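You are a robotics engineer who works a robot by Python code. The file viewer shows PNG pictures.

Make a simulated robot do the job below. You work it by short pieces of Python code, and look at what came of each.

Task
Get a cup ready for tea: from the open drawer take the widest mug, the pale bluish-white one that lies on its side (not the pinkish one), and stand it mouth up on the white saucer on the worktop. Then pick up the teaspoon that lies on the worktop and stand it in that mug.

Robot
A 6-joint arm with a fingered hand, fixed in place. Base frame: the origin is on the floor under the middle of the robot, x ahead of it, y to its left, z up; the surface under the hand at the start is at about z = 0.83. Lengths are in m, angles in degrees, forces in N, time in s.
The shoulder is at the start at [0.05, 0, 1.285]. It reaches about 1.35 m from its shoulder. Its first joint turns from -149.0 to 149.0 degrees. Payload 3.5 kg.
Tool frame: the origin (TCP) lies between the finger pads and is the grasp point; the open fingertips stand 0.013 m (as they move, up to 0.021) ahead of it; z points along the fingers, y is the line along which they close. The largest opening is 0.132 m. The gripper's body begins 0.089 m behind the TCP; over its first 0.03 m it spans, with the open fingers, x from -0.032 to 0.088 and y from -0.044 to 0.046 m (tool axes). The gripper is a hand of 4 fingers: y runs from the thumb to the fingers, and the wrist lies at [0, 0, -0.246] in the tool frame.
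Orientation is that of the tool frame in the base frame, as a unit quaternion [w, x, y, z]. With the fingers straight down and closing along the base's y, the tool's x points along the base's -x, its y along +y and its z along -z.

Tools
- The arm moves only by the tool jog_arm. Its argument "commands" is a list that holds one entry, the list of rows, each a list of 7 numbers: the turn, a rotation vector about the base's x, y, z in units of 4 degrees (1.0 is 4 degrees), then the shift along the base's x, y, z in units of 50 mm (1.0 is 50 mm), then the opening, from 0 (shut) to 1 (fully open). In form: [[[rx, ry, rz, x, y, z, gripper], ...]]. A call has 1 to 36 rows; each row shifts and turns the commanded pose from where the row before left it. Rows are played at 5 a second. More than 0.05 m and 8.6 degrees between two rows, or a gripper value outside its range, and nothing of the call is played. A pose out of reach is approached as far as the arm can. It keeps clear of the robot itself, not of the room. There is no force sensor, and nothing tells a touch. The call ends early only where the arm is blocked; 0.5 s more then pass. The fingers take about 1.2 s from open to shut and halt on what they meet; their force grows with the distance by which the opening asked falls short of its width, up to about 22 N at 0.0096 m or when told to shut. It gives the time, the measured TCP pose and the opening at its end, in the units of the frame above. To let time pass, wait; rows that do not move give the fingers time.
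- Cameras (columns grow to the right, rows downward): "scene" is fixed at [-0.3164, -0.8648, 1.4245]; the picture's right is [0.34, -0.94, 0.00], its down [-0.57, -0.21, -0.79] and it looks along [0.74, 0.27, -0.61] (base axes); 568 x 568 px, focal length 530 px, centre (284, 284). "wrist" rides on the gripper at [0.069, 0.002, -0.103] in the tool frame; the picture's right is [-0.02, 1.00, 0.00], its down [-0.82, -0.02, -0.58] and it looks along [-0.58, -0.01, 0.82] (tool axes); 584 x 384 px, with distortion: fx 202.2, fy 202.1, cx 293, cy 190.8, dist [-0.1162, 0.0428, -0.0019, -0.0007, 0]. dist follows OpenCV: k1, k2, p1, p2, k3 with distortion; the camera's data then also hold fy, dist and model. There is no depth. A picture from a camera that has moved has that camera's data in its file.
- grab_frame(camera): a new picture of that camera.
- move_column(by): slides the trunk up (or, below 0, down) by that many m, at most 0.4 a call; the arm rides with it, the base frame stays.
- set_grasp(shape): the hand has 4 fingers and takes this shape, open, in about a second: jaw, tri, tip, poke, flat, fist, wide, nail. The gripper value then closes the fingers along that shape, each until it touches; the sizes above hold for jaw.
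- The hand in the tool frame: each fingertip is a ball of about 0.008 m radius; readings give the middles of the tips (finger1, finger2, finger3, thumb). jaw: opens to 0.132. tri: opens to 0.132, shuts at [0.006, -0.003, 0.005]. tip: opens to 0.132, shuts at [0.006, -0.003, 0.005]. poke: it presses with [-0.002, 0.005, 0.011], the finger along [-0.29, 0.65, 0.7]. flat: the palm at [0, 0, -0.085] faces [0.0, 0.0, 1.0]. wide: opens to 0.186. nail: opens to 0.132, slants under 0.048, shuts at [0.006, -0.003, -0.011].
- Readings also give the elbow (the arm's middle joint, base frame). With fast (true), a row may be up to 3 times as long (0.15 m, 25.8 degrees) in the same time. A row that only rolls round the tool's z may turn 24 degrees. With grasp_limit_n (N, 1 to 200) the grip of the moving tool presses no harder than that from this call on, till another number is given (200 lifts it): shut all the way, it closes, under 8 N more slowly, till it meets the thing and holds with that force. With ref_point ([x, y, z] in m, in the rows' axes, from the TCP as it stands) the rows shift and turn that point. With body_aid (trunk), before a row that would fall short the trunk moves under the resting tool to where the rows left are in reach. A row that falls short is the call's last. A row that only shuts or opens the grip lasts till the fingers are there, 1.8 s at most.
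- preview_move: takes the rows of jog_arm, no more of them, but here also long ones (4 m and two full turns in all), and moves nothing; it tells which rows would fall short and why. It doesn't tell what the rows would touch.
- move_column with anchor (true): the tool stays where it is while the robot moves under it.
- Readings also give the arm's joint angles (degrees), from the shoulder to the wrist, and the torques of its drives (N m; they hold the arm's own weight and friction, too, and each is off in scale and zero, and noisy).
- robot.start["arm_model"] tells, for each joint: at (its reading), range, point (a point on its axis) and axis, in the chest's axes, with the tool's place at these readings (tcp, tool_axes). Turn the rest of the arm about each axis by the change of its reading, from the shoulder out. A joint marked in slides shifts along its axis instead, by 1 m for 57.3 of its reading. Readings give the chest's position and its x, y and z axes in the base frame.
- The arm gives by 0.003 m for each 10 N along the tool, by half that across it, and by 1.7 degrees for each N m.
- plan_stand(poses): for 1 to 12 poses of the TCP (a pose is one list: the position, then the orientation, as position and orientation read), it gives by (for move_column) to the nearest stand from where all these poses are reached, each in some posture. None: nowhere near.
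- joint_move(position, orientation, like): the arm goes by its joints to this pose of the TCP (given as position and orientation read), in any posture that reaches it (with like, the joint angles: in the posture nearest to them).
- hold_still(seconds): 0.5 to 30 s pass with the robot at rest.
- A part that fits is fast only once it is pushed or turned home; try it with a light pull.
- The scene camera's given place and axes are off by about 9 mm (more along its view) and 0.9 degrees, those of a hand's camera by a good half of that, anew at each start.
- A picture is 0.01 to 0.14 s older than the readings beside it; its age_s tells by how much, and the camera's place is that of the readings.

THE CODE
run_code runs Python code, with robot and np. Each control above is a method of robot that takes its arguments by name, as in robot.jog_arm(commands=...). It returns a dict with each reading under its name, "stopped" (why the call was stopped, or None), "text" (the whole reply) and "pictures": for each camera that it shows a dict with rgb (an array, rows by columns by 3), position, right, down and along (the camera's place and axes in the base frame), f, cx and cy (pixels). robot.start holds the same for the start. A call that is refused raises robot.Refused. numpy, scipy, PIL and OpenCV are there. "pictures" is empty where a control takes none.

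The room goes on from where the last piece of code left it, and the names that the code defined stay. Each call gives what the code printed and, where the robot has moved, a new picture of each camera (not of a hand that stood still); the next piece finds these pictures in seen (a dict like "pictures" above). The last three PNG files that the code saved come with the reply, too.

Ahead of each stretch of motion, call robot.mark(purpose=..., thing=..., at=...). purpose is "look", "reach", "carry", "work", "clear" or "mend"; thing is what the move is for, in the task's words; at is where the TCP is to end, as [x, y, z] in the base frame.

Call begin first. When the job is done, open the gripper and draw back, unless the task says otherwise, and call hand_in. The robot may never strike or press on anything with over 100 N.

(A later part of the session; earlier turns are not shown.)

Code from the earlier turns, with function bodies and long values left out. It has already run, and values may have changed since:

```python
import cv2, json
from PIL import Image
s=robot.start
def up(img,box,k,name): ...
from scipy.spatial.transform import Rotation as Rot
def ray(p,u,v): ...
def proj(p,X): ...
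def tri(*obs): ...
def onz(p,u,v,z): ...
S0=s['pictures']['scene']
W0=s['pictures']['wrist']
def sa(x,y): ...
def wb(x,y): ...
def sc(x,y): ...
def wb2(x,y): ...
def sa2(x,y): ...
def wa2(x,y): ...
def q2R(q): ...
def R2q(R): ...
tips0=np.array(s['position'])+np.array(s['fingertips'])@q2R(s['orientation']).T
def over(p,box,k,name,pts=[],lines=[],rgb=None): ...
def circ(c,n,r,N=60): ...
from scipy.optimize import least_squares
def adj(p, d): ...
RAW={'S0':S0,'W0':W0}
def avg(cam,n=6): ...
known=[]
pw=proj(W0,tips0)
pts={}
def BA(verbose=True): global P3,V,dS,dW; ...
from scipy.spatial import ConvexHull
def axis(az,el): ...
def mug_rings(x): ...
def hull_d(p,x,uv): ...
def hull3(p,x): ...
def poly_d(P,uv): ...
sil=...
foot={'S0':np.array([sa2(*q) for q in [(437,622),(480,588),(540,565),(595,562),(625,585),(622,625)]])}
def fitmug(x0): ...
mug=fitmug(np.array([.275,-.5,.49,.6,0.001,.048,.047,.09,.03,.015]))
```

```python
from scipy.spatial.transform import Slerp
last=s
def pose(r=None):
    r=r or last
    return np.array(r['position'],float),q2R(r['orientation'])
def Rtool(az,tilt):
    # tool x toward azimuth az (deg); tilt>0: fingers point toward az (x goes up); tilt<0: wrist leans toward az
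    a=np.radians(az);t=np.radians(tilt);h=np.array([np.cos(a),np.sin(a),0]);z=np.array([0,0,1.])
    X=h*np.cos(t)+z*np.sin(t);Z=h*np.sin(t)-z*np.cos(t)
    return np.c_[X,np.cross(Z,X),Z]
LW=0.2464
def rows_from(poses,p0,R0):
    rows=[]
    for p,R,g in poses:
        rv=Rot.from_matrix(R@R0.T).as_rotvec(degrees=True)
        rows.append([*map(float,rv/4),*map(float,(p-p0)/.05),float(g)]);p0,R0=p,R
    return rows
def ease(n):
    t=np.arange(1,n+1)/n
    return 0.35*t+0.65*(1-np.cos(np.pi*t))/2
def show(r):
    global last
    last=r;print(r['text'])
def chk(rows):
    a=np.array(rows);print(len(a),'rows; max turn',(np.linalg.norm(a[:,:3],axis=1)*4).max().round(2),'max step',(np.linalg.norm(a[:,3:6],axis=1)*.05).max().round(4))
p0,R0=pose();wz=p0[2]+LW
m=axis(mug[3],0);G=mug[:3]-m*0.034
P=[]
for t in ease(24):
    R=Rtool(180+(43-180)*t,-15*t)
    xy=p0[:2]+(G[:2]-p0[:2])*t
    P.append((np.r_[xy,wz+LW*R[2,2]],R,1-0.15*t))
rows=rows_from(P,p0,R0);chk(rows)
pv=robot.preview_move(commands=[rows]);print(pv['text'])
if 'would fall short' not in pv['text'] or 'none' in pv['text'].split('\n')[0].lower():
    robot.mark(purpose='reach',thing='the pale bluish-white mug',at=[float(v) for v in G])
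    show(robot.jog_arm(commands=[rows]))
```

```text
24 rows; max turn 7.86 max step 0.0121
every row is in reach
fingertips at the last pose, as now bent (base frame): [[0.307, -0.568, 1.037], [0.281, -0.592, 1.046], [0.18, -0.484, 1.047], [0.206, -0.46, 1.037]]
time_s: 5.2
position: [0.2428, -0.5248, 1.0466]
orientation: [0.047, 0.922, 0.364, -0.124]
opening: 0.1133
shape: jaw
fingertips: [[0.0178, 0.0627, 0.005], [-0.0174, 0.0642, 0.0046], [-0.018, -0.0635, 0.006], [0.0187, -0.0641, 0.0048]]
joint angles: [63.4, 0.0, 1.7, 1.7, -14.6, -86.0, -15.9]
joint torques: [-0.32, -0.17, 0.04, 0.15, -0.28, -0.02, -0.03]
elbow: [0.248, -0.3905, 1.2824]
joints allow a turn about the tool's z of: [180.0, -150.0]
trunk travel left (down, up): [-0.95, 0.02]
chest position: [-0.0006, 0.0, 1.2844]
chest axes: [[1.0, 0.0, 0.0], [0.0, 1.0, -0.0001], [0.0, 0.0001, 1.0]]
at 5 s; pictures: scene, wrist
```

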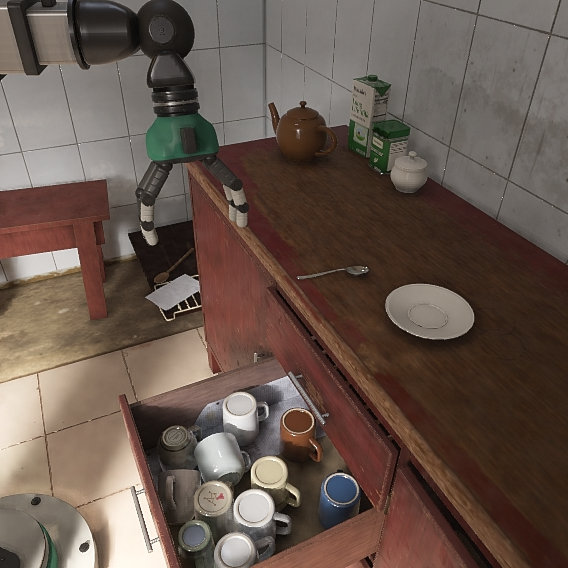

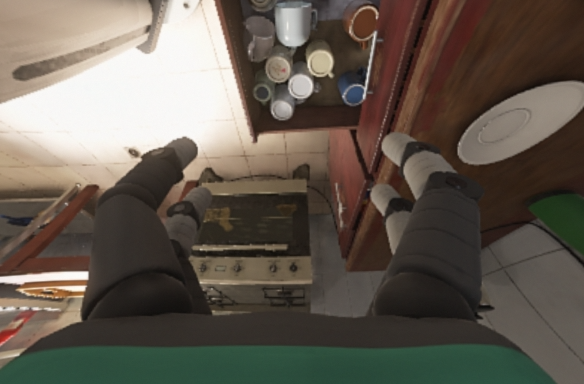

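```python
RAW['S1']=avg('scene',3);RAW['W1']=avg('wrist',4);ST={'0':s,'1':last}
show(robot.move_column(by=-0.4))
RAW['S2']=avg('scene',3);RAW['W2']=avg('wrist',4);ST['2']=last
BA(False)
over(V['W2'],(170,0,430,170),5,'a.png',lines=[hull3(V['W2'],mug)])
over(V['W1'],(220,0,400,140),6,'b.png',lines=[hull3(V['W1'],mug)],pts=list(P3.values()))
```

```text
time_s: 10.1
position: [0.245, -0.5243, 0.6462]
orientation: [0.045, 0.921, 0.365, -0.124]
opening: 0.1133
shape: jaw
fingertips: [[0.0178, 0.0627, 0.005], [-0.0174, 0.0642, 0.0046], [-0.018, -0.0635, 0.006], [0.0187, -0.0641, 0.0048]]
joint angles: [63.4, 0.0, 1.7, 1.7, -14.6, -86.0, -16.1]
joint torques: [-0.44, -0.18, 0.15, 0.25, -0.23, 0.02, 0.01]
elbow: [0.248, -0.3919, 0.8818]
trunk travel left (down, up): [-0.55, 0.42]
chest position: [-0.0007, -0.0002, 0.8846]
chest axes: [[1.0, 0.0, 0.0], [0.0, 1.0, 0.0], [0.0, 0.0, 1.0]]
at 10 s; pictures: scene, wrist, a.png, b.png
```

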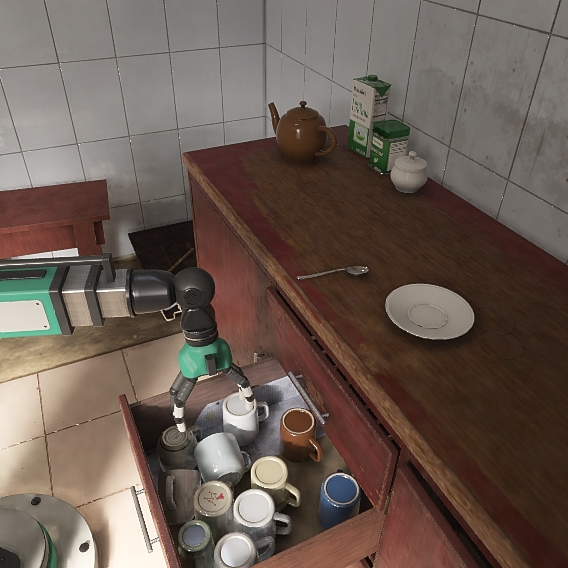

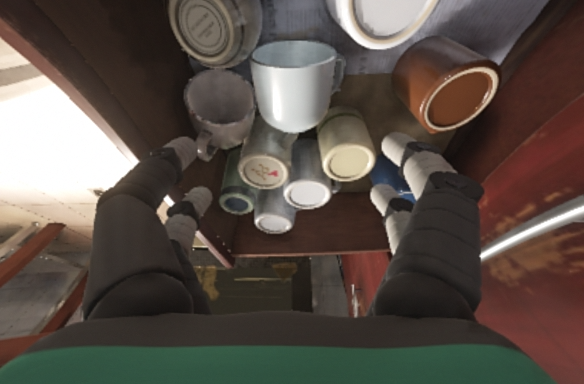

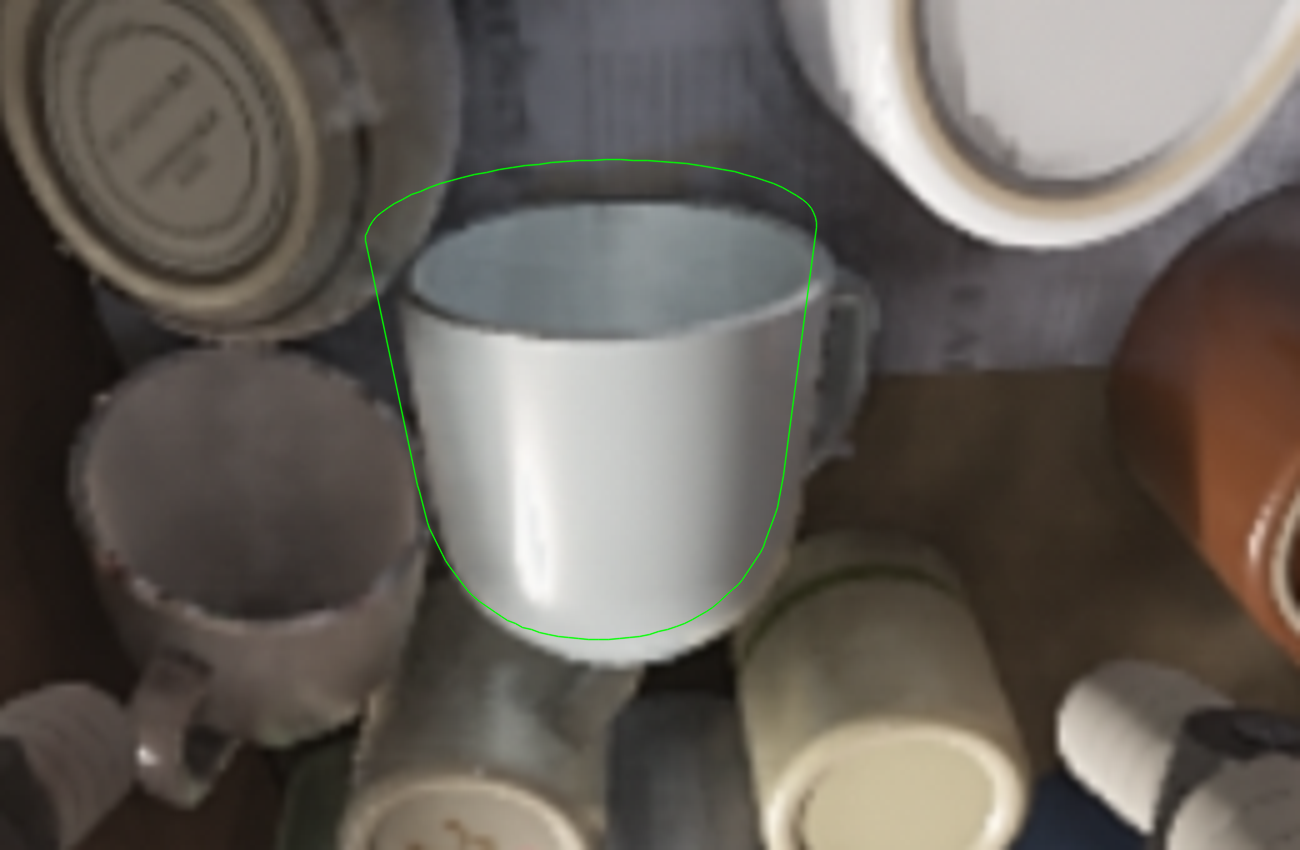

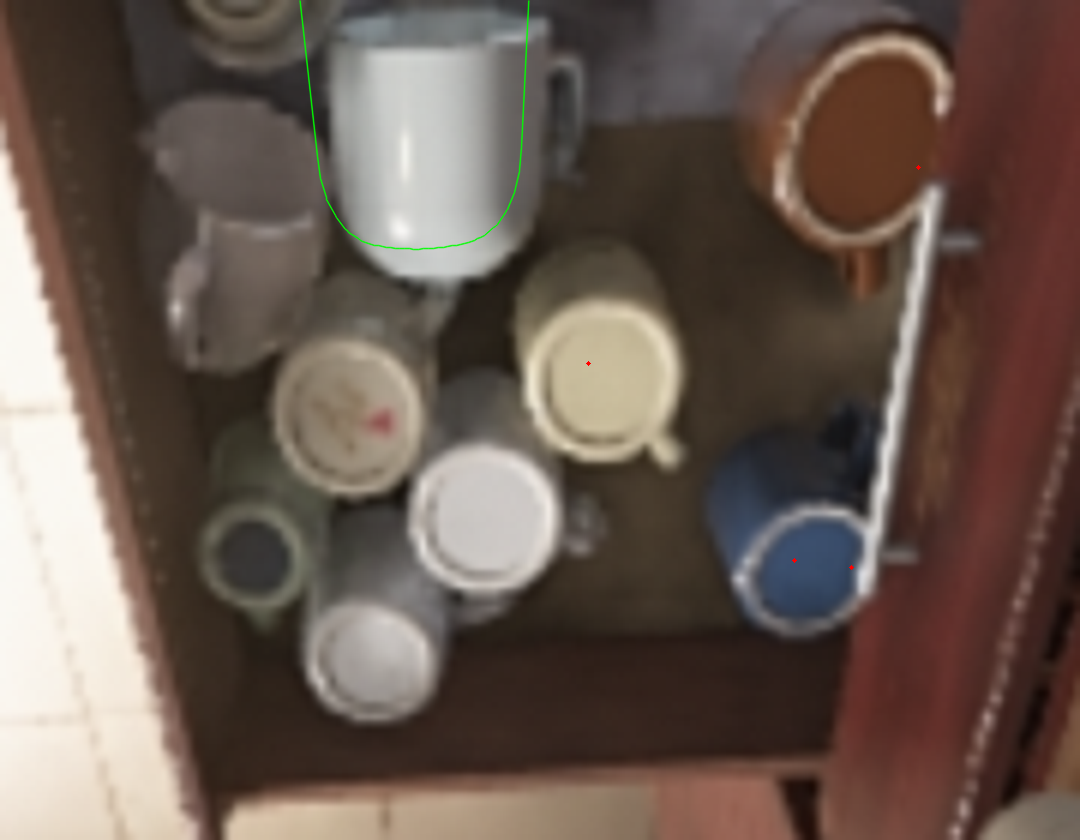

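```python
def gam(rgb,g=0.65): return (255*(np.asarray(rgb)/255.)**g).astype(np.uint8)
up(gam(RAW['W2']['rgb'],.8),(200,100,400,240),6,'a.png')
up(gam(RAW['S1']['rgb'],.8),(150,380,370,568),6,'b.png')
t1=pose(ST['1'])[0]+np.array(ST['1']['fingertips'])@pose(ST['1'])[1].T
t2=pose(ST['2'])[0]+np.array(ST['2']['fingertips'])@pose(ST['2'])[1].T
over(V['S1'],(130,180,260,255),8,'c.png',lines=[circ(t,t-S0['position'],.008) for t in t1])
```

```text
at 10 s; pictures: a.png, b.png, c.png
```

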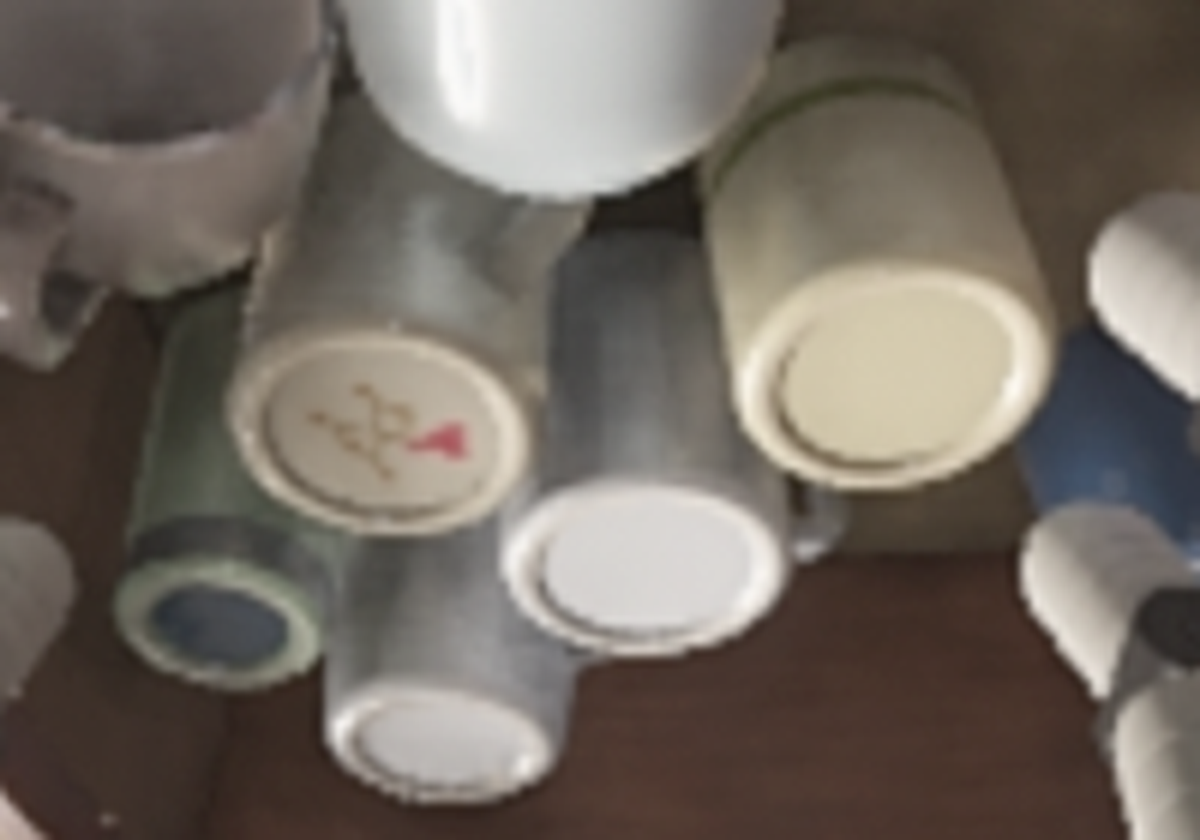

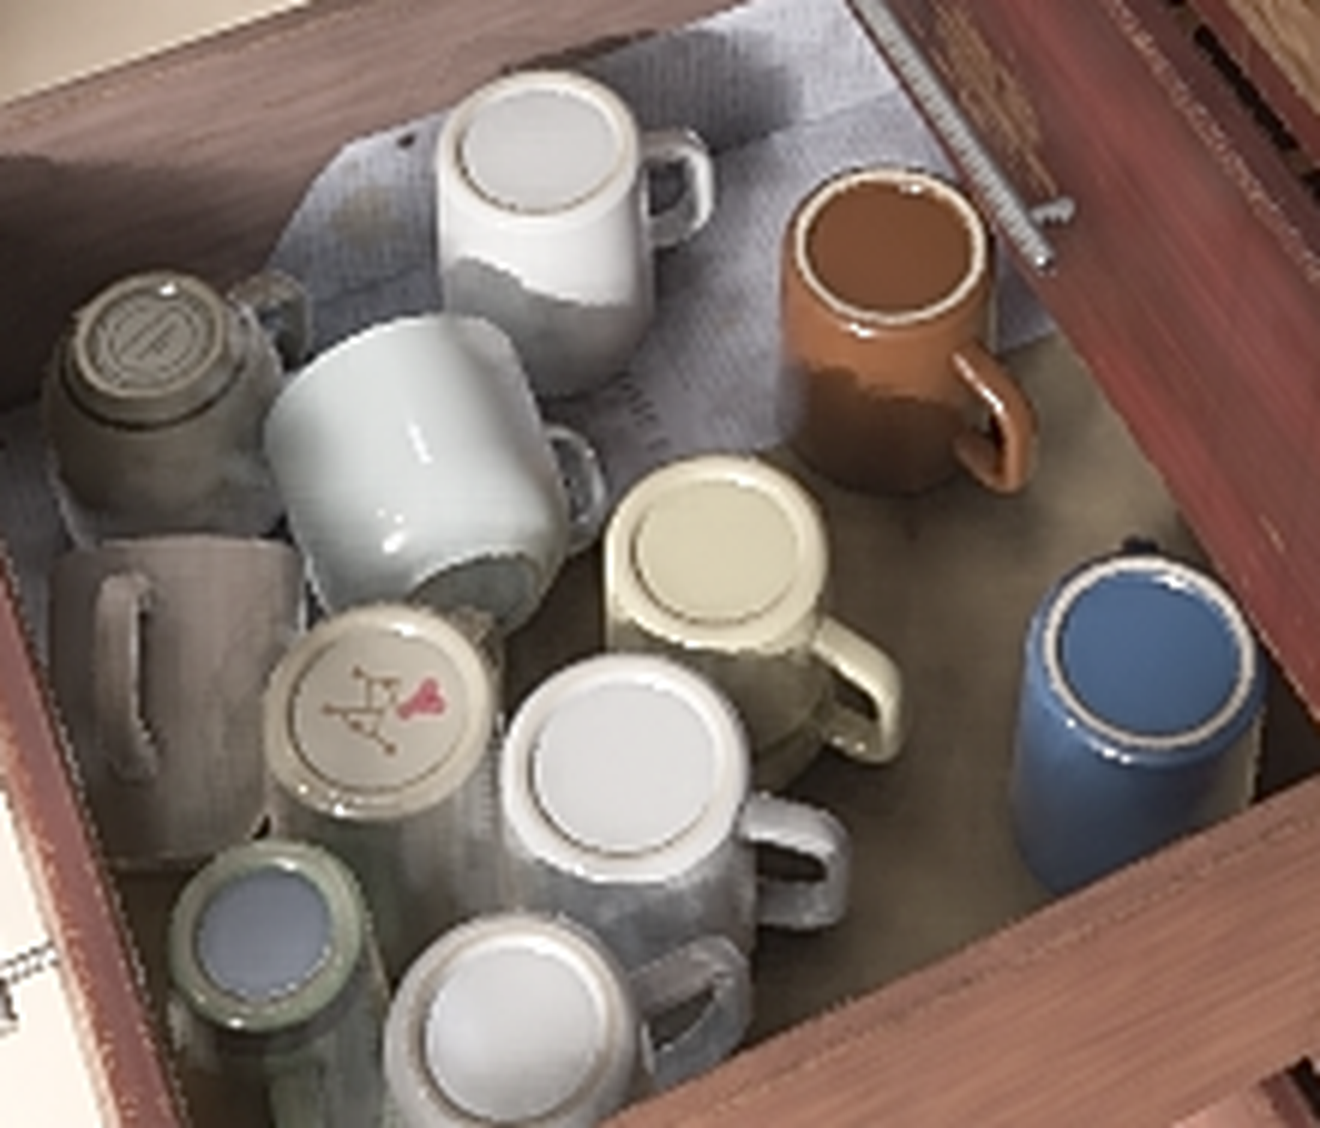

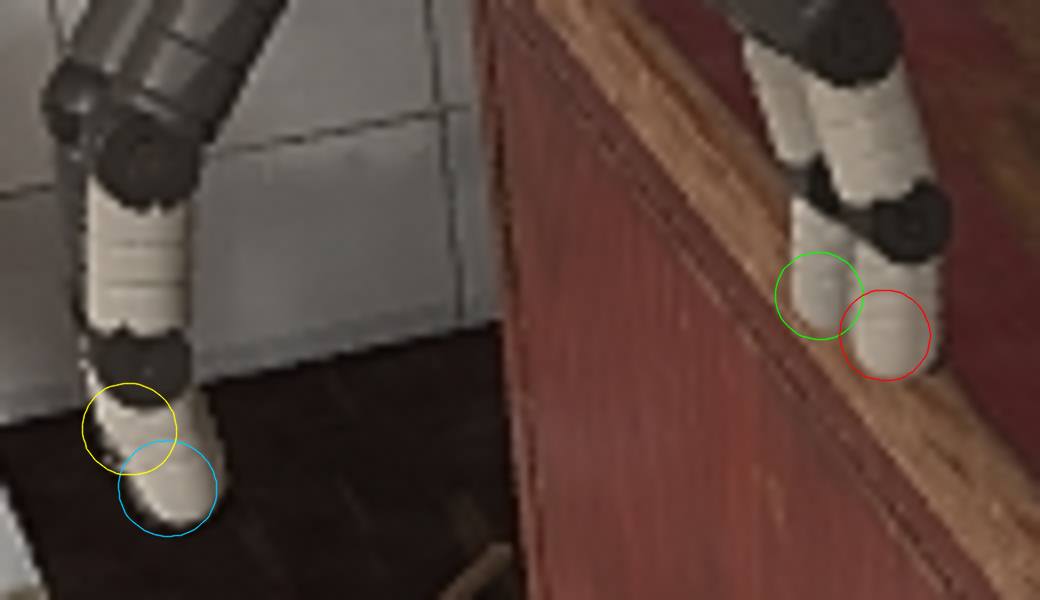

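```python
def px(x0,y0,k): return lambda x,y: np.array([x0+x/k-.5,y0+y/k-.5])
w1=px(220,0,6);w2a=px(170,0,5);w2b=px(200,100,6);s1=px(150,380,6);s1c=px(130,180,8)
pts['yellow']=[('S0',s1(716,547)),('W0',wb(372,157)[1:]),('W1',w1(603,381)),('W2',w2b(894,372))]
pts['blue']=[('S0',s1(1149,651)),('W1',w1(810,569))]
pts['brown']=[('S0',s1(891,246)),('W1',w1(865,139))]
pts['heart']=[('S0',s1(425,700)),('W1',w1(383,421)),('W2',w2b(447,440)),('W0',wa2(290,5))]
pts['heartc']=[('S0',s1(381,708)),('W1',w1(349,416)),('W2',w2b(381,428))]
pts['wmid']=[('S0',s1(624,767)),('W1',w1(486,518)),('W2',w2b(644,564))]
pts['wnear']=[('S0',s1(513,1030)),('W1',w1(373,664)),('W2',w2b(444,740))]
pts['green']=[('S0',s1(264,938)),('W1',w1(251,555)),('W2',w2b(220,622))]
pts['grey']=[('S0',s1(153,333)),('W0',wa2(753,408)),('W2',w2a(168,133))]
pts['h1']=[('S0',s1(362,670)),('W2',w2b(362,390))]
pts['h2']=[('S0',s1(328,710)),('W2',w2b(316,418))]
pts['h3']=[('S0',s1(391,749)),('W2',w2b(386,476))]
pts['handle2'].append(('W1',w1(868,590)))
known=[k for k in known][:7]
known+= [('S1',t1[1],s1c(897,334),1.0),('S1',t1[2],s1c(180,483),1.0),('S1',t1[0],s1c(832,291),1.2)]
def BA(verbose=True):
    global dS,dW,V,P3,dP
    names=list(pts);sts=list(ST)
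    X0=[tri(*[(RAW[v],*uv) for v,uv in pts[n]])[0] for n in names]
    n0=12+6*len(sts)
    def corr(x,k):
        i=sts.index(k);d=x[12+6*i:18+6*i];c=np.array(ST[k]['position']);Rr=Rot.from_rotvec(d[:3]).as_matrix()
        return Rr,c,d[3:]
    def views(x):
        V={}
        for k,p in RAW.items():
            q=adj(p,x[:6] if k[0]=='S' else x[6:12])
            if k[0]=='W':
                Rr,c,t=corr(x,k[1:]);q['position']=c+t+Rr@(q['position']-c)
                for a in('right','down','along'): q[a]=Rr@q[a]
            V[k]=q
        return V
    def kres(x,V,v,X,uv):
        Rr,c,t=corr(x,v[1:]);return proj(V[v],c+t+Rr@(X-c))[0]-uv
    def f(x):
        V=views(x);r=[x[:3]/np.radians(.6),x[3:6]/[.005,.005,.008],x[6:9]/np.radians(.4),x[9:12]/.0035]
        r.append((x[12:n0].reshape(-1,6)/np.r_[[np.radians(.15)]*3,[.0008]*3]).ravel())
        for v,X,uv,sg in known: r.append(kres(x,V,v,X,uv)/sg)
        for i,n in enumerate(names):
            for v,uv in pts[n]: r.append((proj(V[v],x[n0+3*i:n0+3+3*i])[0]-uv)/0.5)
        return np.concatenate(r)
    o=least_squares(f,np.r_[np.zeros(n0),np.ravel(X0)],loss='soft_l1',f_scale=2,x_scale=0.01)
    x=o.x;dS=x[:6];dW=x[6:12];V=views(x);P3={n:x[n0+3*i:n0+3+3*i] for i,n in enumerate(names)};dP={k:x[12+6*i:18+6*i] for i,k in enumerate(sts)}
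    if verbose:
        print('dS',np.degrees(dS[:3]).round(2),dS[3:].round(4),'dW',np.degrees(dW[:3]).round(2),dW[3:].round(4))
        for k in sts: print(k,np.degrees(dP[k][:3]).round(2),dP[k][3:].round(4))
        for v,X,uv,sg in known: print(v,kres(x,V,v,X,uv).round(1),end=' ')
        print()
        for n in names: print(n,P3[n].round(4),[(v,(proj(V[v],P3[n])[0]-uv).round(1).tolist()) for v,uv in pts[n]])
BA()
sil['W2']=np.array([w2a(*q) for q in [(403,290),(425,245),(500,213),(610,199),(720,208),(800,232),(835,270),(820,380),(803,500),(780,580),(720,635),(620,665),(530,645),(460,585),(430,480),(412,370)]])
sil['W1']=np.array([w1(*q) for q in [(326,50),(360,15),(440,6),(520,12),(551,28),(546,120),(540,210),(510,255),(440,281),(380,268),(338,215),(328,130)]])
rim={'W2':np.array([w2a(*q) for q in [(440,315),(520,334),(600,340),(680,337),(760,320),(810,298)]])}
def fitmug(x0):
    def f(x):
        r=[hull_d(V[k],x,uv)/.5 for k,uv in sil.items()]
        for k,uv in foot.items(): r.append(poly_d(proj(V[k],mug_rings(x)[-1]),uv)/.7)
        for k,uv in rim.items(): r.append(poly_d(proj(V[k],circ(x[:3],axis(x[3],x[4]),x[5]-.002,120)),uv)/.7)
        r.append([x[4]/.03,(x[5]-x[6])/.003,(x[9]-.02)/.01])
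        return np.concatenate(r)
    o=least_squares(f,x0,x_scale=[.01]*3+[.1,.1]+[.01]*5,diff_step=1e-4,loss='soft_l1');print(o.fun.round(1));return o.x
mug=fitmug(mug);print(mug.round(4),np.degrees(mug[3:5]))
over(V['W2'],(150,0,430,170),5,'a.png',lines=[hull3(V['W2'],mug),mug_rings(mug)[0]],rgb=gam(RAW['W2']['rgb'],.6))
over(V['S0'],(150,410,270,540),8,'b.png',lines=[hull3(V['S0'],mug),mug_rings(mug)[-1]],rgb=gam(RAW['S0']['rgb'],.6))
```

```text
dS [ 0.14  0.53 -0.67] [-0.0048 -0.0055 -0.0096] dW [ 0.27 -0.1  -0.09] [0.0048 0.0049 0.    ]
0 [-0.06 -0.03  0.03] [0.     0.0001 0.    ]
1 [ 0.15 -0.02 -0.03] [ 0.0002 -0.0003 -0.0004]
2 [ 0.   -0.01  0.04] [-0.0002  0.0001  0.0002]
W0 [-0.6  0.2] W0 [1.3 0.5] W0 [-0.6 -0.6] W0 [ 1.4 -0.2] S0 [ 0.3 -0.3] S0 [0.1 0.6] S0 [-0.1 -0.9] S1 [-0.7 -0.2] S1 [-0.5 -0.3] S1 [-0.9  0.1] 
white far [ 0.3519 -0.5277  0.5374] [('S0', [0.2, 0.1]), ('W0', [0.2, 0.0])]
yellow [ 0.2276 -0.6439  0.5291] [('S0', [0.1, 0.4]), ('W0', [0.2, 1.1]), ('W1', [0.1, -0.3]), ('W2', [-0.2, 0.4])]
grey [ 0.239  -0.4335  0.5259] [('S0', [0.3, 0.2]), ('W0', [-0.3, 0.5]), ('W2', [-0.3, 0.1])]
blue [ 0.2391 -0.7834  0.5334] [('S0', [-0.2, 0.1]), ('W1', [0.3, 0.1])]
handle1 [ 0.355  -0.6382  0.6726] [('S0', [0.4, 0.1]), ('W0', [0.5, -0.1])]
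handle2 [ 0.2658 -0.7336  0.6697] [('S0', [-0.0, -0.2]), ('W0', [-0.5, 0.1]), ('W1', [-0.7, -0.1])]
saucer c [ 0.4214 -0.864   0.8353] [('S0', [-0.2, 0.1]), ('W0', [-0.2, 0.2])]
spoon tip [ 0.5167 -0.7378  0.8386] [('S0', [-0.0, 0.0]), ('W0', [-0.0, 0.0])]
spoon neck [ 0.497  -0.6967  0.8411] [('S0', [0.1, -0.0]), ('W0', [0.1, -0.0])]
spoon end [ 0.456  -0.6126  0.8266] [('S0', [-0.2, -0.1]), ('W0', [-0.2, -0.0])]
brown [ 0.3608 -0.6568  0.5286] [('S0', [-0.3, 0.1]), ('W1', [0.4, 0.1])]
heart [ 0.1476 -0.5806  0.5317] [('S0', [0.7, -0.5]), ('W1', [-0.2, -0.0]), ('W2', [0.1, -0.5]), ('W0', [0.0, -2.1])]
heartc [ 0.1392 -0.568   0.531 ] [('S0', [-0.2, 0.0]), ('W1', [-0.1, -0.1]), ('W2', [0.2, 0.1])]
wmid [ 0.1466 -0.6458  0.5334] [('S0', [-0.0, -0.0]), ('W1', [-0.3, 0.1]), ('W2', [0.2, -0.0])]
wnear [ 0.058  -0.6498  0.5454] [('S0', [-0.1, 0.1]), ('W1', [-0.1, -0.4]), ('W2', [0.2, 0.2])]
green [ 0.0595 -0.5719  0.5405] [('S0', [0.2, -0.1]), ('W1', [0.1, 0.4]), ('W2', [-0.3, -0.2])]
h1 [ 0.1476 -0.5571  0.5327] [('S0', [-0.4, 0.0]), ('W2', [0.3, 0.0])]
h2 [ 0.1327 -0.5541  0.5321] [('S0', [0.1, -0.0]), ('W2', [-0.1, -0.0])]
h3 [ 0.1278 -0.5774  0.5322] [('S0', [-0.0, 0.0]), ('W2', [0.0, 0.0])]
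[ 1.   2.4  0.6  0.7 -0.3 -0.3 -1.6 -1.7 -2.  -1.7 -1.   0.3  1.9  1.7
  1.8  0.2 -0.3 -0.2 -0.3 -0.2 -1.   1.   0.4 -0.3 -0.1 -1.2 -0.9 -1.5
  0.1  0.3  0.2 -2.3 -1.8 -0.3  0.2 -0.2  0.1  0.5  0.6  0.6  1.1 -1.1
 -0.1 -0.8  0.4 -0.1 -0.4 -0.4  0.3  1.   0.8  0.7  0.6  1.1 -0.8  1.2
  0.2  1.   1.   0.   0.2  0.1  0.3  0.   0.5  0.5  0.1  0.   0.3  0.
  0.6  1.3  0.3  1.1]
[ 0.2667 -0.5084  0.4899  0.7419  0.0399  0.0457  0.0448  0.0822  0.0245
  0.0309] [42.50796486  2.28688889]
at 10 s; pictures: a.png, b.png
```

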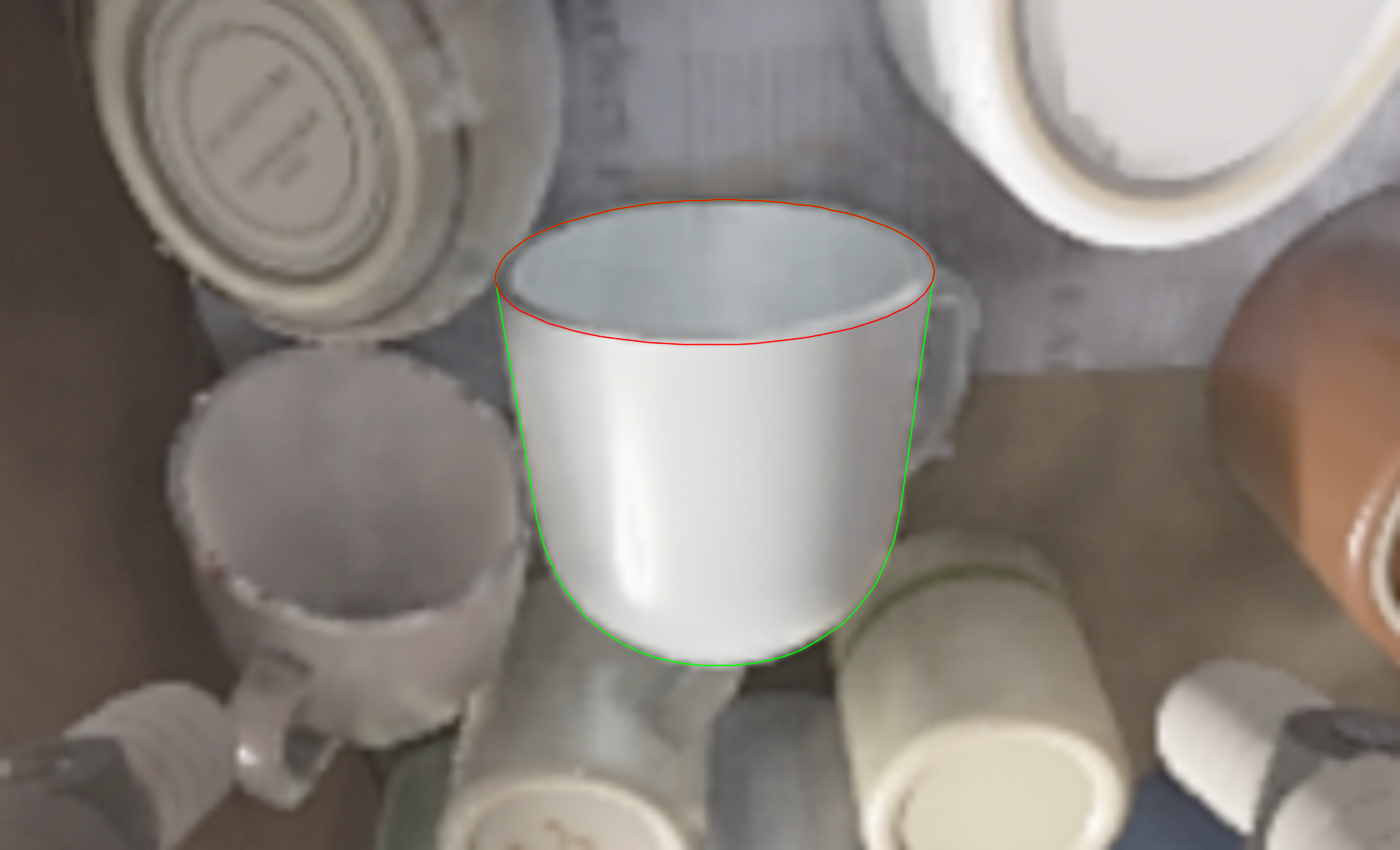

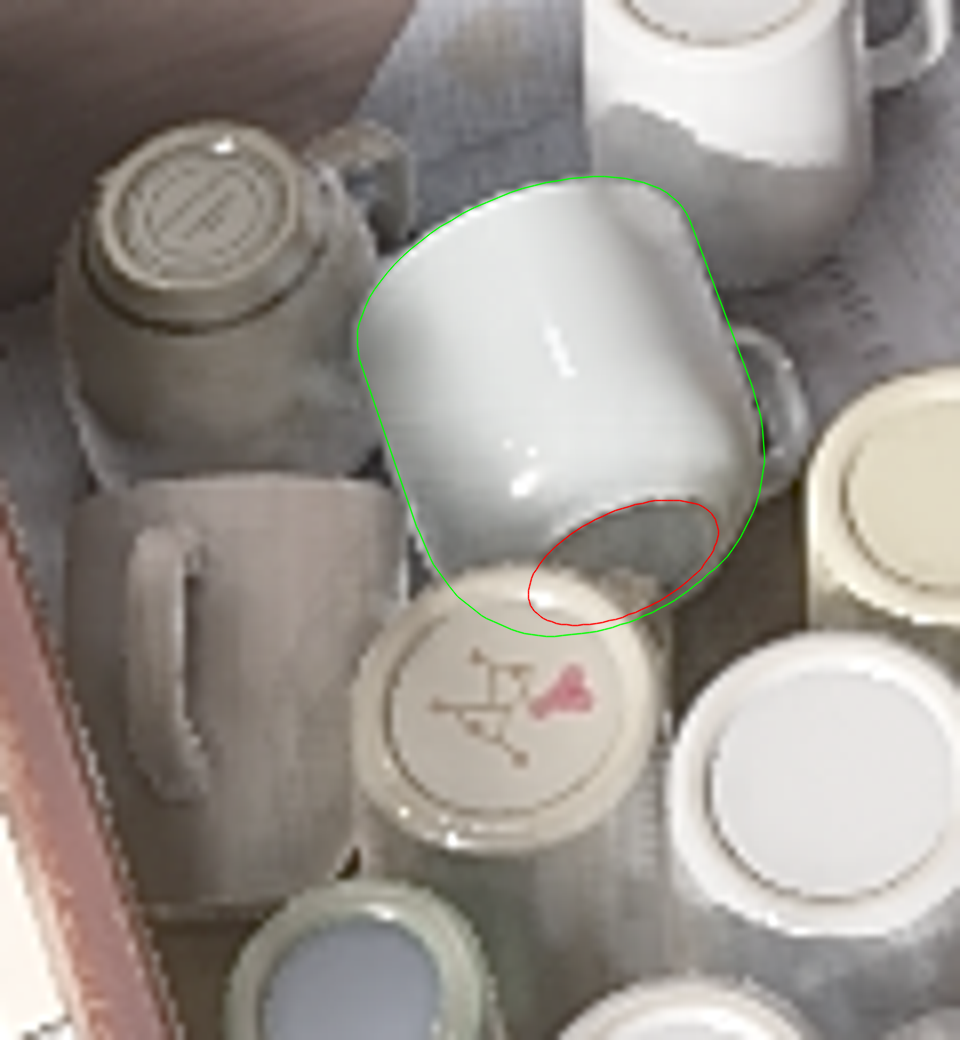

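```python
w2c=px(150,0,5);s0b=px(150,410,8)
prim={'W2':[w2c(*q) for q in [(168,470),(185,410),(240,360),(330,340),(420,358),(490,410),(526,490),(520,550),(215,575),(290,615),(370,628),(440,616),(500,578)]],
'S0':[s0b(*q) for q in [(72,515),(130,482),(230,474),(330,478),(395,495)]],
'W1':[w1(*q) for q in [(148,140),(190,100),(250,98),(310,140),(326,195),(290,232),(230,225)]],
'W0':[wa2(*q) for q in [(490,255),(530,185),(620,100),(720,40),(778,45),(760,100),(680,175),(600,237),(530,270)]]}
def f(x): return np.concatenate([poly_d(proj(V[k],circ(x[:3],axis(x[3],x[4]),x[5],150)),np.array(uv)) for k,uv in prim.items()])
o=least_squares(f,[.16,-.47,.48,.5,.05,.04],diff_step=1e-4,x_scale=[.01]*3+[.1,.1,.01],loss='soft_l1');pink=o.x;print(pink.round(4),np.degrees(pink[3:5]),o.fun.round(1))
gc=P3['grey']
# grey: silhouette rays -> (r,z) of closest approach for several z
for k,uvs in {'W2':[w2c(*q) for q in [(563,60),(555,170),(520,250),(460,305),(380,338),(300,335)]],'S0':[s0b(*q) for q in [(57,300),(62,380),(90,470),(385,450),(378,260)]]}.items():
    for uv in uvs:
        print(k,[round(np.linalg.norm(onz(V[k],*uv,z)[:2]-gc[:2]),4) for z in (.443,.455,.47,.485,.5,.515)])
print('floor',onz(V['W2'],*w2c(1100,370),.443))
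m=axis(mug[3],0);yv=np.array([m[1],-m[0],0])
def loc(X): X=np.atleast_2d(X)-np.r_[mug[:2],0];return np.c_[X@m,X@yv,X[:,2]].round(4)
print('grey',loc(gc),'white',loc(P3['white far']),'yellow',loc(P3['yellow']),'heart',loc(P3['heartc']),'pink',loc(pink[:3]))
print(loc(circ(pink[:3],axis(pink[3],pink[4]),pink[5],17)))
print('handle',[loc(tri((V['S0'],*s0b(*a)),(V['W2'],*w2c(*b)))[0]) for a,b in [((780,350),(972,295)),((800,460),(955,440))]])
print(loc(t2))
```

```text
[ 0.1798 -0.4734  0.4994  0.4042  0.4041  0.0406] [23.15889591 23.1510403 ] [0.1 0.1 0.4 0.4 0.5 0.1 0.4 0.6 0.4 0.2 0.2 0.1 0.5 0.5 0.3 0.2 0.1 0.4
 1.2 1.5 0.  0.4 0.8 0.6 0.1 1.1 1.  0.2 0.4 0.5 0.3 0.7 0.  0.4]
W2 [np.float64(0.0406), np.float64(0.042), np.float64(0.0438), np.float64(0.0458), np.float64(0.0478), np.float64(0.0497)]
W2 [np.float64(0.0422), np.float64(0.0425), np.float64(0.0433), np.float64(0.0442), np.float64(0.0454), np.float64(0.0467)]
W2 [np.float64(0.0461), np.float64(0.045), np.float64(0.0439), np.float64(0.0432), np.float64(0.043), np.float64(0.0434)]
W2 [np.float64(0.0513), np.float64(0.0485), np.float64(0.0453), np.float64(0.0426), np.float64(0.0405), np.float64(0.0391)]
W2 [np.float64(0.0597), np.float64(0.0552), np.float64(0.0499), np.float64(0.0449), np.float64(0.0403), np.float64(0.0364)]
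W2 [np.float64(0.0668), np.float64(0.0612), np.float64(0.0544), np.float64(0.0477), np.float64(0.0413), np.float64(0.0352)]
S0 [np.float64(0.0624), np.float64(0.0559), np.float64(0.0488), np.float64(0.0436), np.float64(0.041), np.float64(0.0414)]
S0 [np.float64(0.0488), np.float64(0.0457), np.float64(0.0438), np.float64(0.0446), np.float64(0.048), np.float64(0.0535)]
S0 [np.float64(0.0424), np.float64(0.0449), np.float64(0.0497), np.float64(0.0562), np.float64(0.0637), np.float64(0.072)]
S0 [np.float64(0.0436), np.float64(0.0488), np.float64(0.0564), np.float64(0.0647), np.float64(0.0734), np.float64(0.0825)]
S0 [np.float64(0.0539), np.float64(0.0484), np.float64(0.0435), np.float64(0.0409), np.float64(0.0414), np.float64(0.0448)]
floor [ 0.309 -0.61   0.443]
grey [[ 0.0301 -0.074   0.5259]] white [[0.0497 0.0718 0.5374]] yellow [[-0.1204  0.0734  0.5291]] heart [[-0.1343 -0.0423  0.531 ]] pink [[-0.0404 -0.0846  0.4994]]
[[-0.0598 -0.0547  0.5189]
 [-0.0561 -0.0476  0.5052]
 [-0.05   -0.0461  0.4906]
 [-0.0424 -0.0505  0.4774]
 [-0.0346 -0.0601  0.4675]
 [-0.0276 -0.0734  0.4625]
 [-0.0226 -0.0885  0.4631]
 [-0.0203 -0.1029  0.4692]
 [-0.0211 -0.1146  0.4799]
 [-0.0248 -0.1217  0.4936]
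 [-0.0309 -0.1231  0.5082]
 [-0.0384 -0.1187  0.5214]
 [-0.0463 -0.1091  0.5313]
 [-0.0532 -0.0958  0.5363]
 [-0.0582 -0.0808  0.5357]
 [-0.0605 -0.0663  0.5296]
 [-0.0598 -0.0547  0.5189]]
handle [array([[-0.0166,  0.063 ,  0.4537]]), array([[-0.0514,  0.06  ,  0.4564]])]
[[-0.0102  0.0595  0.6362]
 [-0.044   0.0614  0.6458]
 [-0.0465 -0.0663  0.6456]
 [-0.0107 -0.0673  0.6372]]
at 10 s; pictures: none, as the robot has not moved
```

```python
def onplane(p,uv,X0,n):
    o,d=ray(p,*uv);return o+d*((X0-o)@n)/(d@n)
for th in (-25,-30,-35):
    e=yv*np.cos(np.radians(th))+np.array([0,0,1])*np.sin(np.radians(th));n=np.cross(m,e)
    c0=np.r_[mug[:2],0.488]
    print(th)
    for k,uvs in {'W2':[w2c(*q) for q in [(945,270),(975,295),(978,340),(965,410),(950,455)]],'S0':[s0b(*q) for q in [(735,328),(780,335),(803,385),(808,430),(795,478),(765,497)]],'W0':[wa2(*q) for q in [(205,455),(175,510),(180,570),(230,615),(290,605)]],'W1':[w1(*q) for q in [(550,58),(580,62),(585,110),(580,170)]]}.items():
        print('  ',k,[(round(float((onplane(V[k],uv,c0,n)-c0)@m),3),round(float((onplane(V[k],uv,c0,n)-c0)@e),3)) for uv in uvs])
c4=px(260,0,4)
p,R=pose(ST['0'])
for nm,qs in {'f1':[(238,690),(160,795),(130,865),(124,912)],'thumb':[(435,722),(500,850),(520,945),(524,988)]}.items():
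    print(nm,[((onplane(V['S0'],c4(*q),p+R[:,0]*.018,R[:,0])-p)@R).round(3)[1:].tolist() for q in qs])
p,R=pose(ST['1'])
up(gam(RAW['S1']['rgb'],.6),(120,100,270,260),7,'a.png')
```

```text
-25
   W2 [(-0.009, 0.06), (-0.015, 0.069), (-0.026, 0.072), (-0.043, 0.072), (-0.055, 0.069)]
   S0 [(-0.013, 0.057), (-0.015, 0.07), (-0.032, 0.071), (-0.047, 0.067), (-0.061, 0.057), (-0.066, 0.046)]
   W0 [(-0.061, 0.045), (-0.054, 0.062), (-0.039, 0.072), (-0.017, 0.067), (-0.008, 0.05)]
   W1 [(-0.013, 0.053), (-0.015, 0.068), (-0.031, 0.072), (-0.053, 0.071)]
-30
   W2 [(-0.011, 0.064), (-0.017, 0.075), (-0.029, 0.078), (-0.046, 0.077), (-0.058, 0.074)]
   S0 [(-0.008, 0.061), (-0.01, 0.075), (-0.027, 0.076), (-0.042, 0.071), (-0.057, 0.061), (-0.063, 0.049)]
   W0 [(-0.06, 0.046), (-0.054, 0.064), (-0.038, 0.074), (-0.016, 0.07), (-0.007, 0.052)]
   W1 [(-0.013, 0.056), (-0.016, 0.072), (-0.033, 0.076), (-0.055, 0.075)]
-35
   W2 [(-0.013, 0.069), (-0.02, 0.082), (-0.032, 0.085), (-0.05, 0.084), (-0.062, 0.081)]
   S0 [(-0.003, 0.067), (-0.004, 0.082), (-0.021, 0.083), (-0.036, 0.078), (-0.052, 0.066), (-0.059, 0.054)]
   W0 [(-0.06, 0.048), (-0.053, 0.067), (-0.037, 0.077), (-0.015, 0.073), (-0.006, 0.054)]
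   W1 [(-0.014, 0.06), (-0.016, 0.077), (-0.034, 0.081), (-0.056, 0.08)]
f1 [[0.036, -0.088], [0.062, -0.044], [0.072, -0.013], [0.074, 0.007]]
thumb [[-0.031, -0.089], [-0.058, -0.047], [-0.069, -0.012], [-0.073, 0.004]]
at 10 s; pictures: a.png
```

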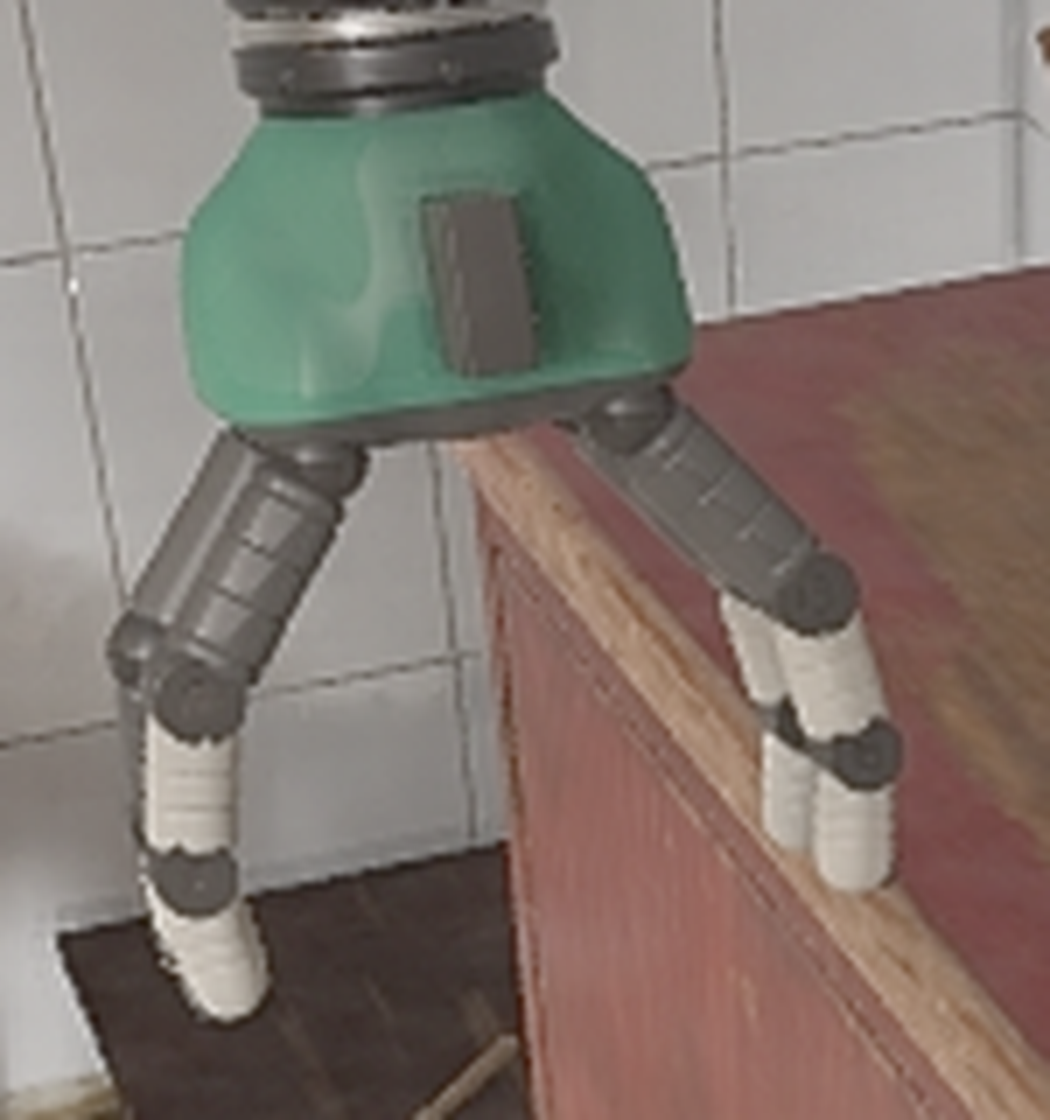

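```python
from scipy.spatial import cKDTree
def rev(c,ax,prof,N=160):
    prof=np.array(prof);d=np.r_[0,np.cumsum(np.linalg.norm(np.diff(prof,axis=0),axis=1))];t=np.arange(0,d[-1],.0015)
    return np.vstack([circ(np.array(c)+np.array(ax)*h,ax,max(r,1e-4),N) for h,r in zip(np.interp(t,d,prof[:,0]),np.interp(t,d,prof[:,1]))])
Z=np.array([0,0,1.]);mc=mug[:3].copy();mc[2]=0.489
obs={'grey':rev(np.r_[gc[:2],0],Z,[(.443,.041),(.47,.0433),(.485,.042),(.5,.039),(.513,.031),(.526,.026),(.526,0)]),
'white':rev(np.r_[P3['white far'][:2],0],Z,[(.443,.04),(.53,.039),(.538,.03),(.538,0)]),
'yellow':rev(np.r_[P3['yellow'][:2],0],Z,[(.443,.039),(.52,.038),(.53,.03),(.53,0)]),
'pink':np.vstack([rev(pink[:3],-axis(pink[3],pink[4]),[(.03,.036),(0,.037),(0,.041),(.06,.04),(.09,.03)])])}
e=yv*np.cos(np.radians(-27))+Z*np.sin(np.radians(-27));n=np.cross(m,e)
hp=np.array([(-.008,.045),(-.009,.06),(-.014,.07),(-.03,.073),(-.047,.07),(-.06,.06),(-.066,.044)]);tt=np.linspace(0,6,80)
hh=np.array([mc+m*np.interp(t,range(7),hp[:,0])+e*np.interp(t,range(7),hp[:,1]) for t in tt])
obs['handle']=np.vstack([hh+n*k for k in(-.006,0,.006)])
obs['self']=rev(mc,-axis(mug[3],0.02),[(0,.0457),(.052,.0448),(.068,.041),(.078,.034),(.082,.0245)])
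trees={k:cKDTree(v) for k,v in obs.items()}
def fingers(op):
    y=op/2+.008;ch=np.array([(0.034,-0.088,.012),(0.064+(y-.0645)*.4,-0.046,.011),(y+.0055,-0.014,.009),(y,0.005,.008)])
    t=np.linspace(0,3,25);c=np.c_[[np.interp(t,range(4),ch[:,i]) for i in range(3)]].T
    return np.vstack([np.c_[np.full(25,x),sg*c[:,0],c[:,1],c[:,2]] for x,sg in[(.018,1),(-.018,1),(-.018,-1),(.018,-1)]])
def gpose(a,rho,psi,u,dy,dz):
    Rr=Rot.from_rotvec(m*np.radians(rho)).as_matrix()  # + : wrist toward +v
    R=Rr@Rtool(np.degrees(mug[3])+psi,-a)
    y=Rr@yv;z=Rr@Z
    return mc+m*u+y*dy+z*dz,R
def clear(p,R,op,path=np.arange(0,.06,.004),keys=None):
    F=fingers(op);X=p+F[:,:3]@R.T;X=np.vstack([X+Z*h for h in path]);rr=np.tile(F[:,3],len(path))
    return {k:round(float((T.query(X)[0]-rr).min()),4) for k,T in trees.items() if keys is None or k in keys}
print(loc(gpose(10,15,0,-.03,0,0)[0]-gpose(10,15,0,-.03,0,0)[1][:,2]*.246))
res=[]
for a in(0,8,15):
  for rho in(0,8,14,20):
    best=None
    for u in(-.036,-.033,-.03,-.027):
      for dz in(0.005,0.008,.011):
        for dy in(0,.002):
          p,R=gpose(a,rho,0,u,dy,dz);c=clear(p,R,.104);c2=clear(p-R[:,1]*dy,R,.09,[0],['grey','pink','handle'])
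          sc_=min(min(c[k],c2.get(k,1)) for k in c if k!='self')
          if best is None or sc_>best[0]: best=(sc_,a,rho,u,dz,dy,c,c2)
    print(best)
```

```text
[[0.0127 0.0627 0.723 ]]
(-0.0035, 0, 0, -0.03, 0.011, 0.002, {'grey': -0.003, 'white': 0.013, 'yellow': 0.0253, 'pink': 0.001, 'handle': 0.0197, 'self': 0.0048}, {'grey': -0.0011, 'pink': -0.0035, 'handle': 0.0158})
(-0.0022, 0, 8, -0.03, 0.011, 0, {'grey': -0.0011, 'white': 0.0122, 'yellow': 0.0246, 'pink': 0.0017, 'handle': 0.0115, 'self': 0.0068}, {'grey': 0.001, 'pink': -0.0022, 'handle': 0.0093})
(0.0005, 0, 14, -0.027, 0.011, 0.002, {'grey': 0.0005, 'white': 0.0089, 'yellow': 0.0269, 'pink': 0.0031, 'handle': 0.0058, 'self': 0.0048}, {'grey': 0.0019, 'pink': 0.0022, 'handle': 0.0038})
(-0.0007, 0, 20, -0.03, 0.011, 0, {'grey': 0.0063, 'white': 0.0118, 'yellow': 0.0236, 'pink': 0.0014, 'handle': -0.0001, 'self': 0.005}, {'grey': 0.0078, 'pink': 0.0019, 'handle': -0.0007})
(-0.0033, 8, 0, -0.03, 0.011, 0.002, {'grey': -0.0033, 'white': 0.0082, 'yellow': 0.0265, 'pink': 0.0012, 'handle': 0.0177, 'self': 0.0047}, {'grey': -0.0017, 'pink': -0.0032, 'handle': 0.0138})
(-0.002, 8, 8, -0.03, 0.011, 0, {'grey': -0.0014, 'white': 0.006, 'yellow': 0.0266, 'pink': 0.0014, 'handle': 0.0094, 'self': 0.0064}, {'grey': 0.0011, 'pink': -0.002, 'handle': 0.0073})
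(-0.0, 8, 14, -0.03, 0.011, 0, {'grey': 0.0017, 'white': 0.0048, 'yellow': 0.0266, 'pink': 0.0006, 'handle': 0.0037, 'self': 0.0056}, {'grey': 0.0034, 'pink': -0.0, 'handle': 0.0024})
(-0.0006, 8, 20, -0.033, 0.011, 0.002, {'grey': 0.0081, 'white': 0.0069, 'yellow': 0.0234, 'pink': -0.0006, 'handle': -0.0004, 'self': 0.0048}, {'grey': 0.009, 'pink': 0.0002, 'handle': 0.0004})
(-0.0042, 15, 0, -0.03, 0.011, 0.002, {'grey': -0.0042, 'white': 0.0035, 'yellow': 0.0264, 'pink': 0.0012, 'handle': 0.0161, 'self': 0.0046}, {'grey': -0.0026, 'pink': -0.0028, 'handle': 0.0123})
(-0.0015, 15, 8, -0.03, 0.011, 0, {'grey': -0.0012, 'white': 0.0005, 'yellow': 0.0264, 'pink': 0.0011, 'handle': 0.0078, 'self': 0.0062}, {'grey': 0.0009, 'pink': -0.0015, 'handle': 0.0059})
(-0.0012, 15, 14, -0.03, 0.011, 0, {'grey': 0.0014, 'white': -0.0012, 'yellow': 0.0264, 'pink': 0.0006, 'handle': 0.0023, 'self': 0.0051}, {'grey': 0.0032, 'pink': 0.0009, 'handle': 0.0012})
(-0.0005, 15, 20, -0.033, 0.011, 0, {'grey': 0.0075, 'white': -0.0005, 'yellow': 0.0235, 'pink': -0.0, 'handle': -0.0001, 'self': 0.0035}, {'grey': 0.0086, 'pink': 0.0015, 'handle': 0.0006})
at 10 s; pictures: none, as the robot has not moved
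```

```python
for a,rho in[(5,15),(5,18),(5,21),(0,18)]:
    for u in(-.029,-.027,-.025):
      for dz in(0.008,.011):
        dy=.002
        p,R=gpose(a,rho,0,u,dy,dz);c=clear(p,R,.104);c2=clear(p-R[:,1]*dy,R,.09,[0],['grey','pink','handle'])
        print(a,rho,u,dz,[c[k] for k in('grey','pink','handle','white','self')],list(c2.values()))
# saucer
sa3=px(380,275,10);up(RAW['S1']['rgb'],(380,275,480,350),10,'a.png')
up(RAW['W1']['rgb'],(450,70,584,175),8,'b.png')
up(RAW['W0']['rgb'],(165,120,265,215),10,'c.png')
```

```text
5 15 -0.029 0.008 [0.0004, 0.0008, 0.0006, 0.0062, 0.0046] [0.0017, -0.0002, -0.0009]
5 15 -0.029 0.011 [0.0022, 0.0012, 0.0035, 0.0064, 0.0047] [0.0034, 0.001, 0.0019]
5 15 -0.027 0.008 [-0.0012, 0.0027, 0.0003, 0.0042, 0.0046] [0.0001, 0.0016, -0.0015]
5 15 -0.027 0.011 [0.0006, 0.0031, 0.0033, 0.0044, 0.0047] [0.0019, 0.0028, 0.0014]
5 15 -0.025 0.008 [-0.0027, 0.0045, 0.0005, 0.0022, 0.0045] [-0.0014, 0.0035, -0.0015]
5 15 -0.025 0.011 [-0.0009, 0.005, 0.0033, 0.0024, 0.0047] [0.0005, 0.0046, 0.0014]
5 18 -0.029 0.008 [0.0022, 0.0011, -0.0026, 0.0057, 0.0046] [0.0033, 0.0009, -0.0032]
5 18 -0.029 0.011 [0.004, 0.0018, 0.0003, 0.0061, 0.0048] [0.0052, 0.0023, -0.0006]
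5 18 -0.027 0.008 [0.0007, 0.003, -0.0029, 0.0037, 0.0045] [0.0018, 0.0027, -0.0041]
5 18 -0.027 0.011 [0.0025, 0.0037, 0.0001, 0.0042, 0.0047] [0.0037, 0.0041, -0.0012]
5 18 -0.025 0.008 [-0.0008, 0.005, -0.0025, 0.0017, 0.0045] [0.0004, 0.0045, -0.0041]
5 18 -0.025 0.011 [0.001, 0.0057, 0.0003, 0.0023, 0.0047] [0.0023, 0.0058, -0.0012]
5 21 -0.029 0.008 [0.0041, 0.0019, -0.0055, 0.0054, 0.0046] [0.0051, 0.0023, -0.0048]
5 21 -0.029 0.011 [0.006, 0.003, -0.0028, 0.0059, 0.0048] [0.007, 0.0037, -0.003]
5 21 -0.027 0.008 [0.0026, 0.0037, -0.0061, 0.0035, 0.0045] [0.0036, 0.004, -0.0066]
5 21 -0.027 0.011 [0.0045, 0.0048, -0.0031, 0.0039, 0.0047] [0.0056, 0.0054, -0.0039]
5 21 -0.025 0.008 [0.0011, 0.0056, -0.0052, 0.0015, 0.0045] [0.0022, 0.0058, -0.0065]
5 21 -0.025 0.011 [0.003, 0.0066, -0.0027, 0.0019, 0.0047] [0.0042, 0.0072, -0.0039]
0 18 -0.029 0.008 [0.0028, 0.0012, -0.0012, 0.0107, 0.0047] [0.0039, 0.0006, -0.0022]
0 18 -0.029 0.011 [0.0046, 0.0018, 0.0018, 0.0108, 0.0049] [0.0058, 0.0019, 0.0006]
0 18 -0.027 0.008 [0.0012, 0.0031, -0.0013, 0.0087, 0.0046] [0.0025, 0.0024, -0.0027]
0 18 -0.027 0.011 [0.0031, 0.0037, 0.0016, 0.0088, 0.0049] [0.0043, 0.0037, 0.0002]
0 18 -0.025 0.008 [-0.0003, 0.005, -0.001, 0.0067, 0.0046] [0.001, 0.0043, -0.0025]
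0 18 -0.025 0.011 [0.0016, 0.0056, 0.0018, 0.0068, 0.0048] [0.003, 0.0055, 0.0004]
at 10 s; pictures: a.png, b.png, c.png
```

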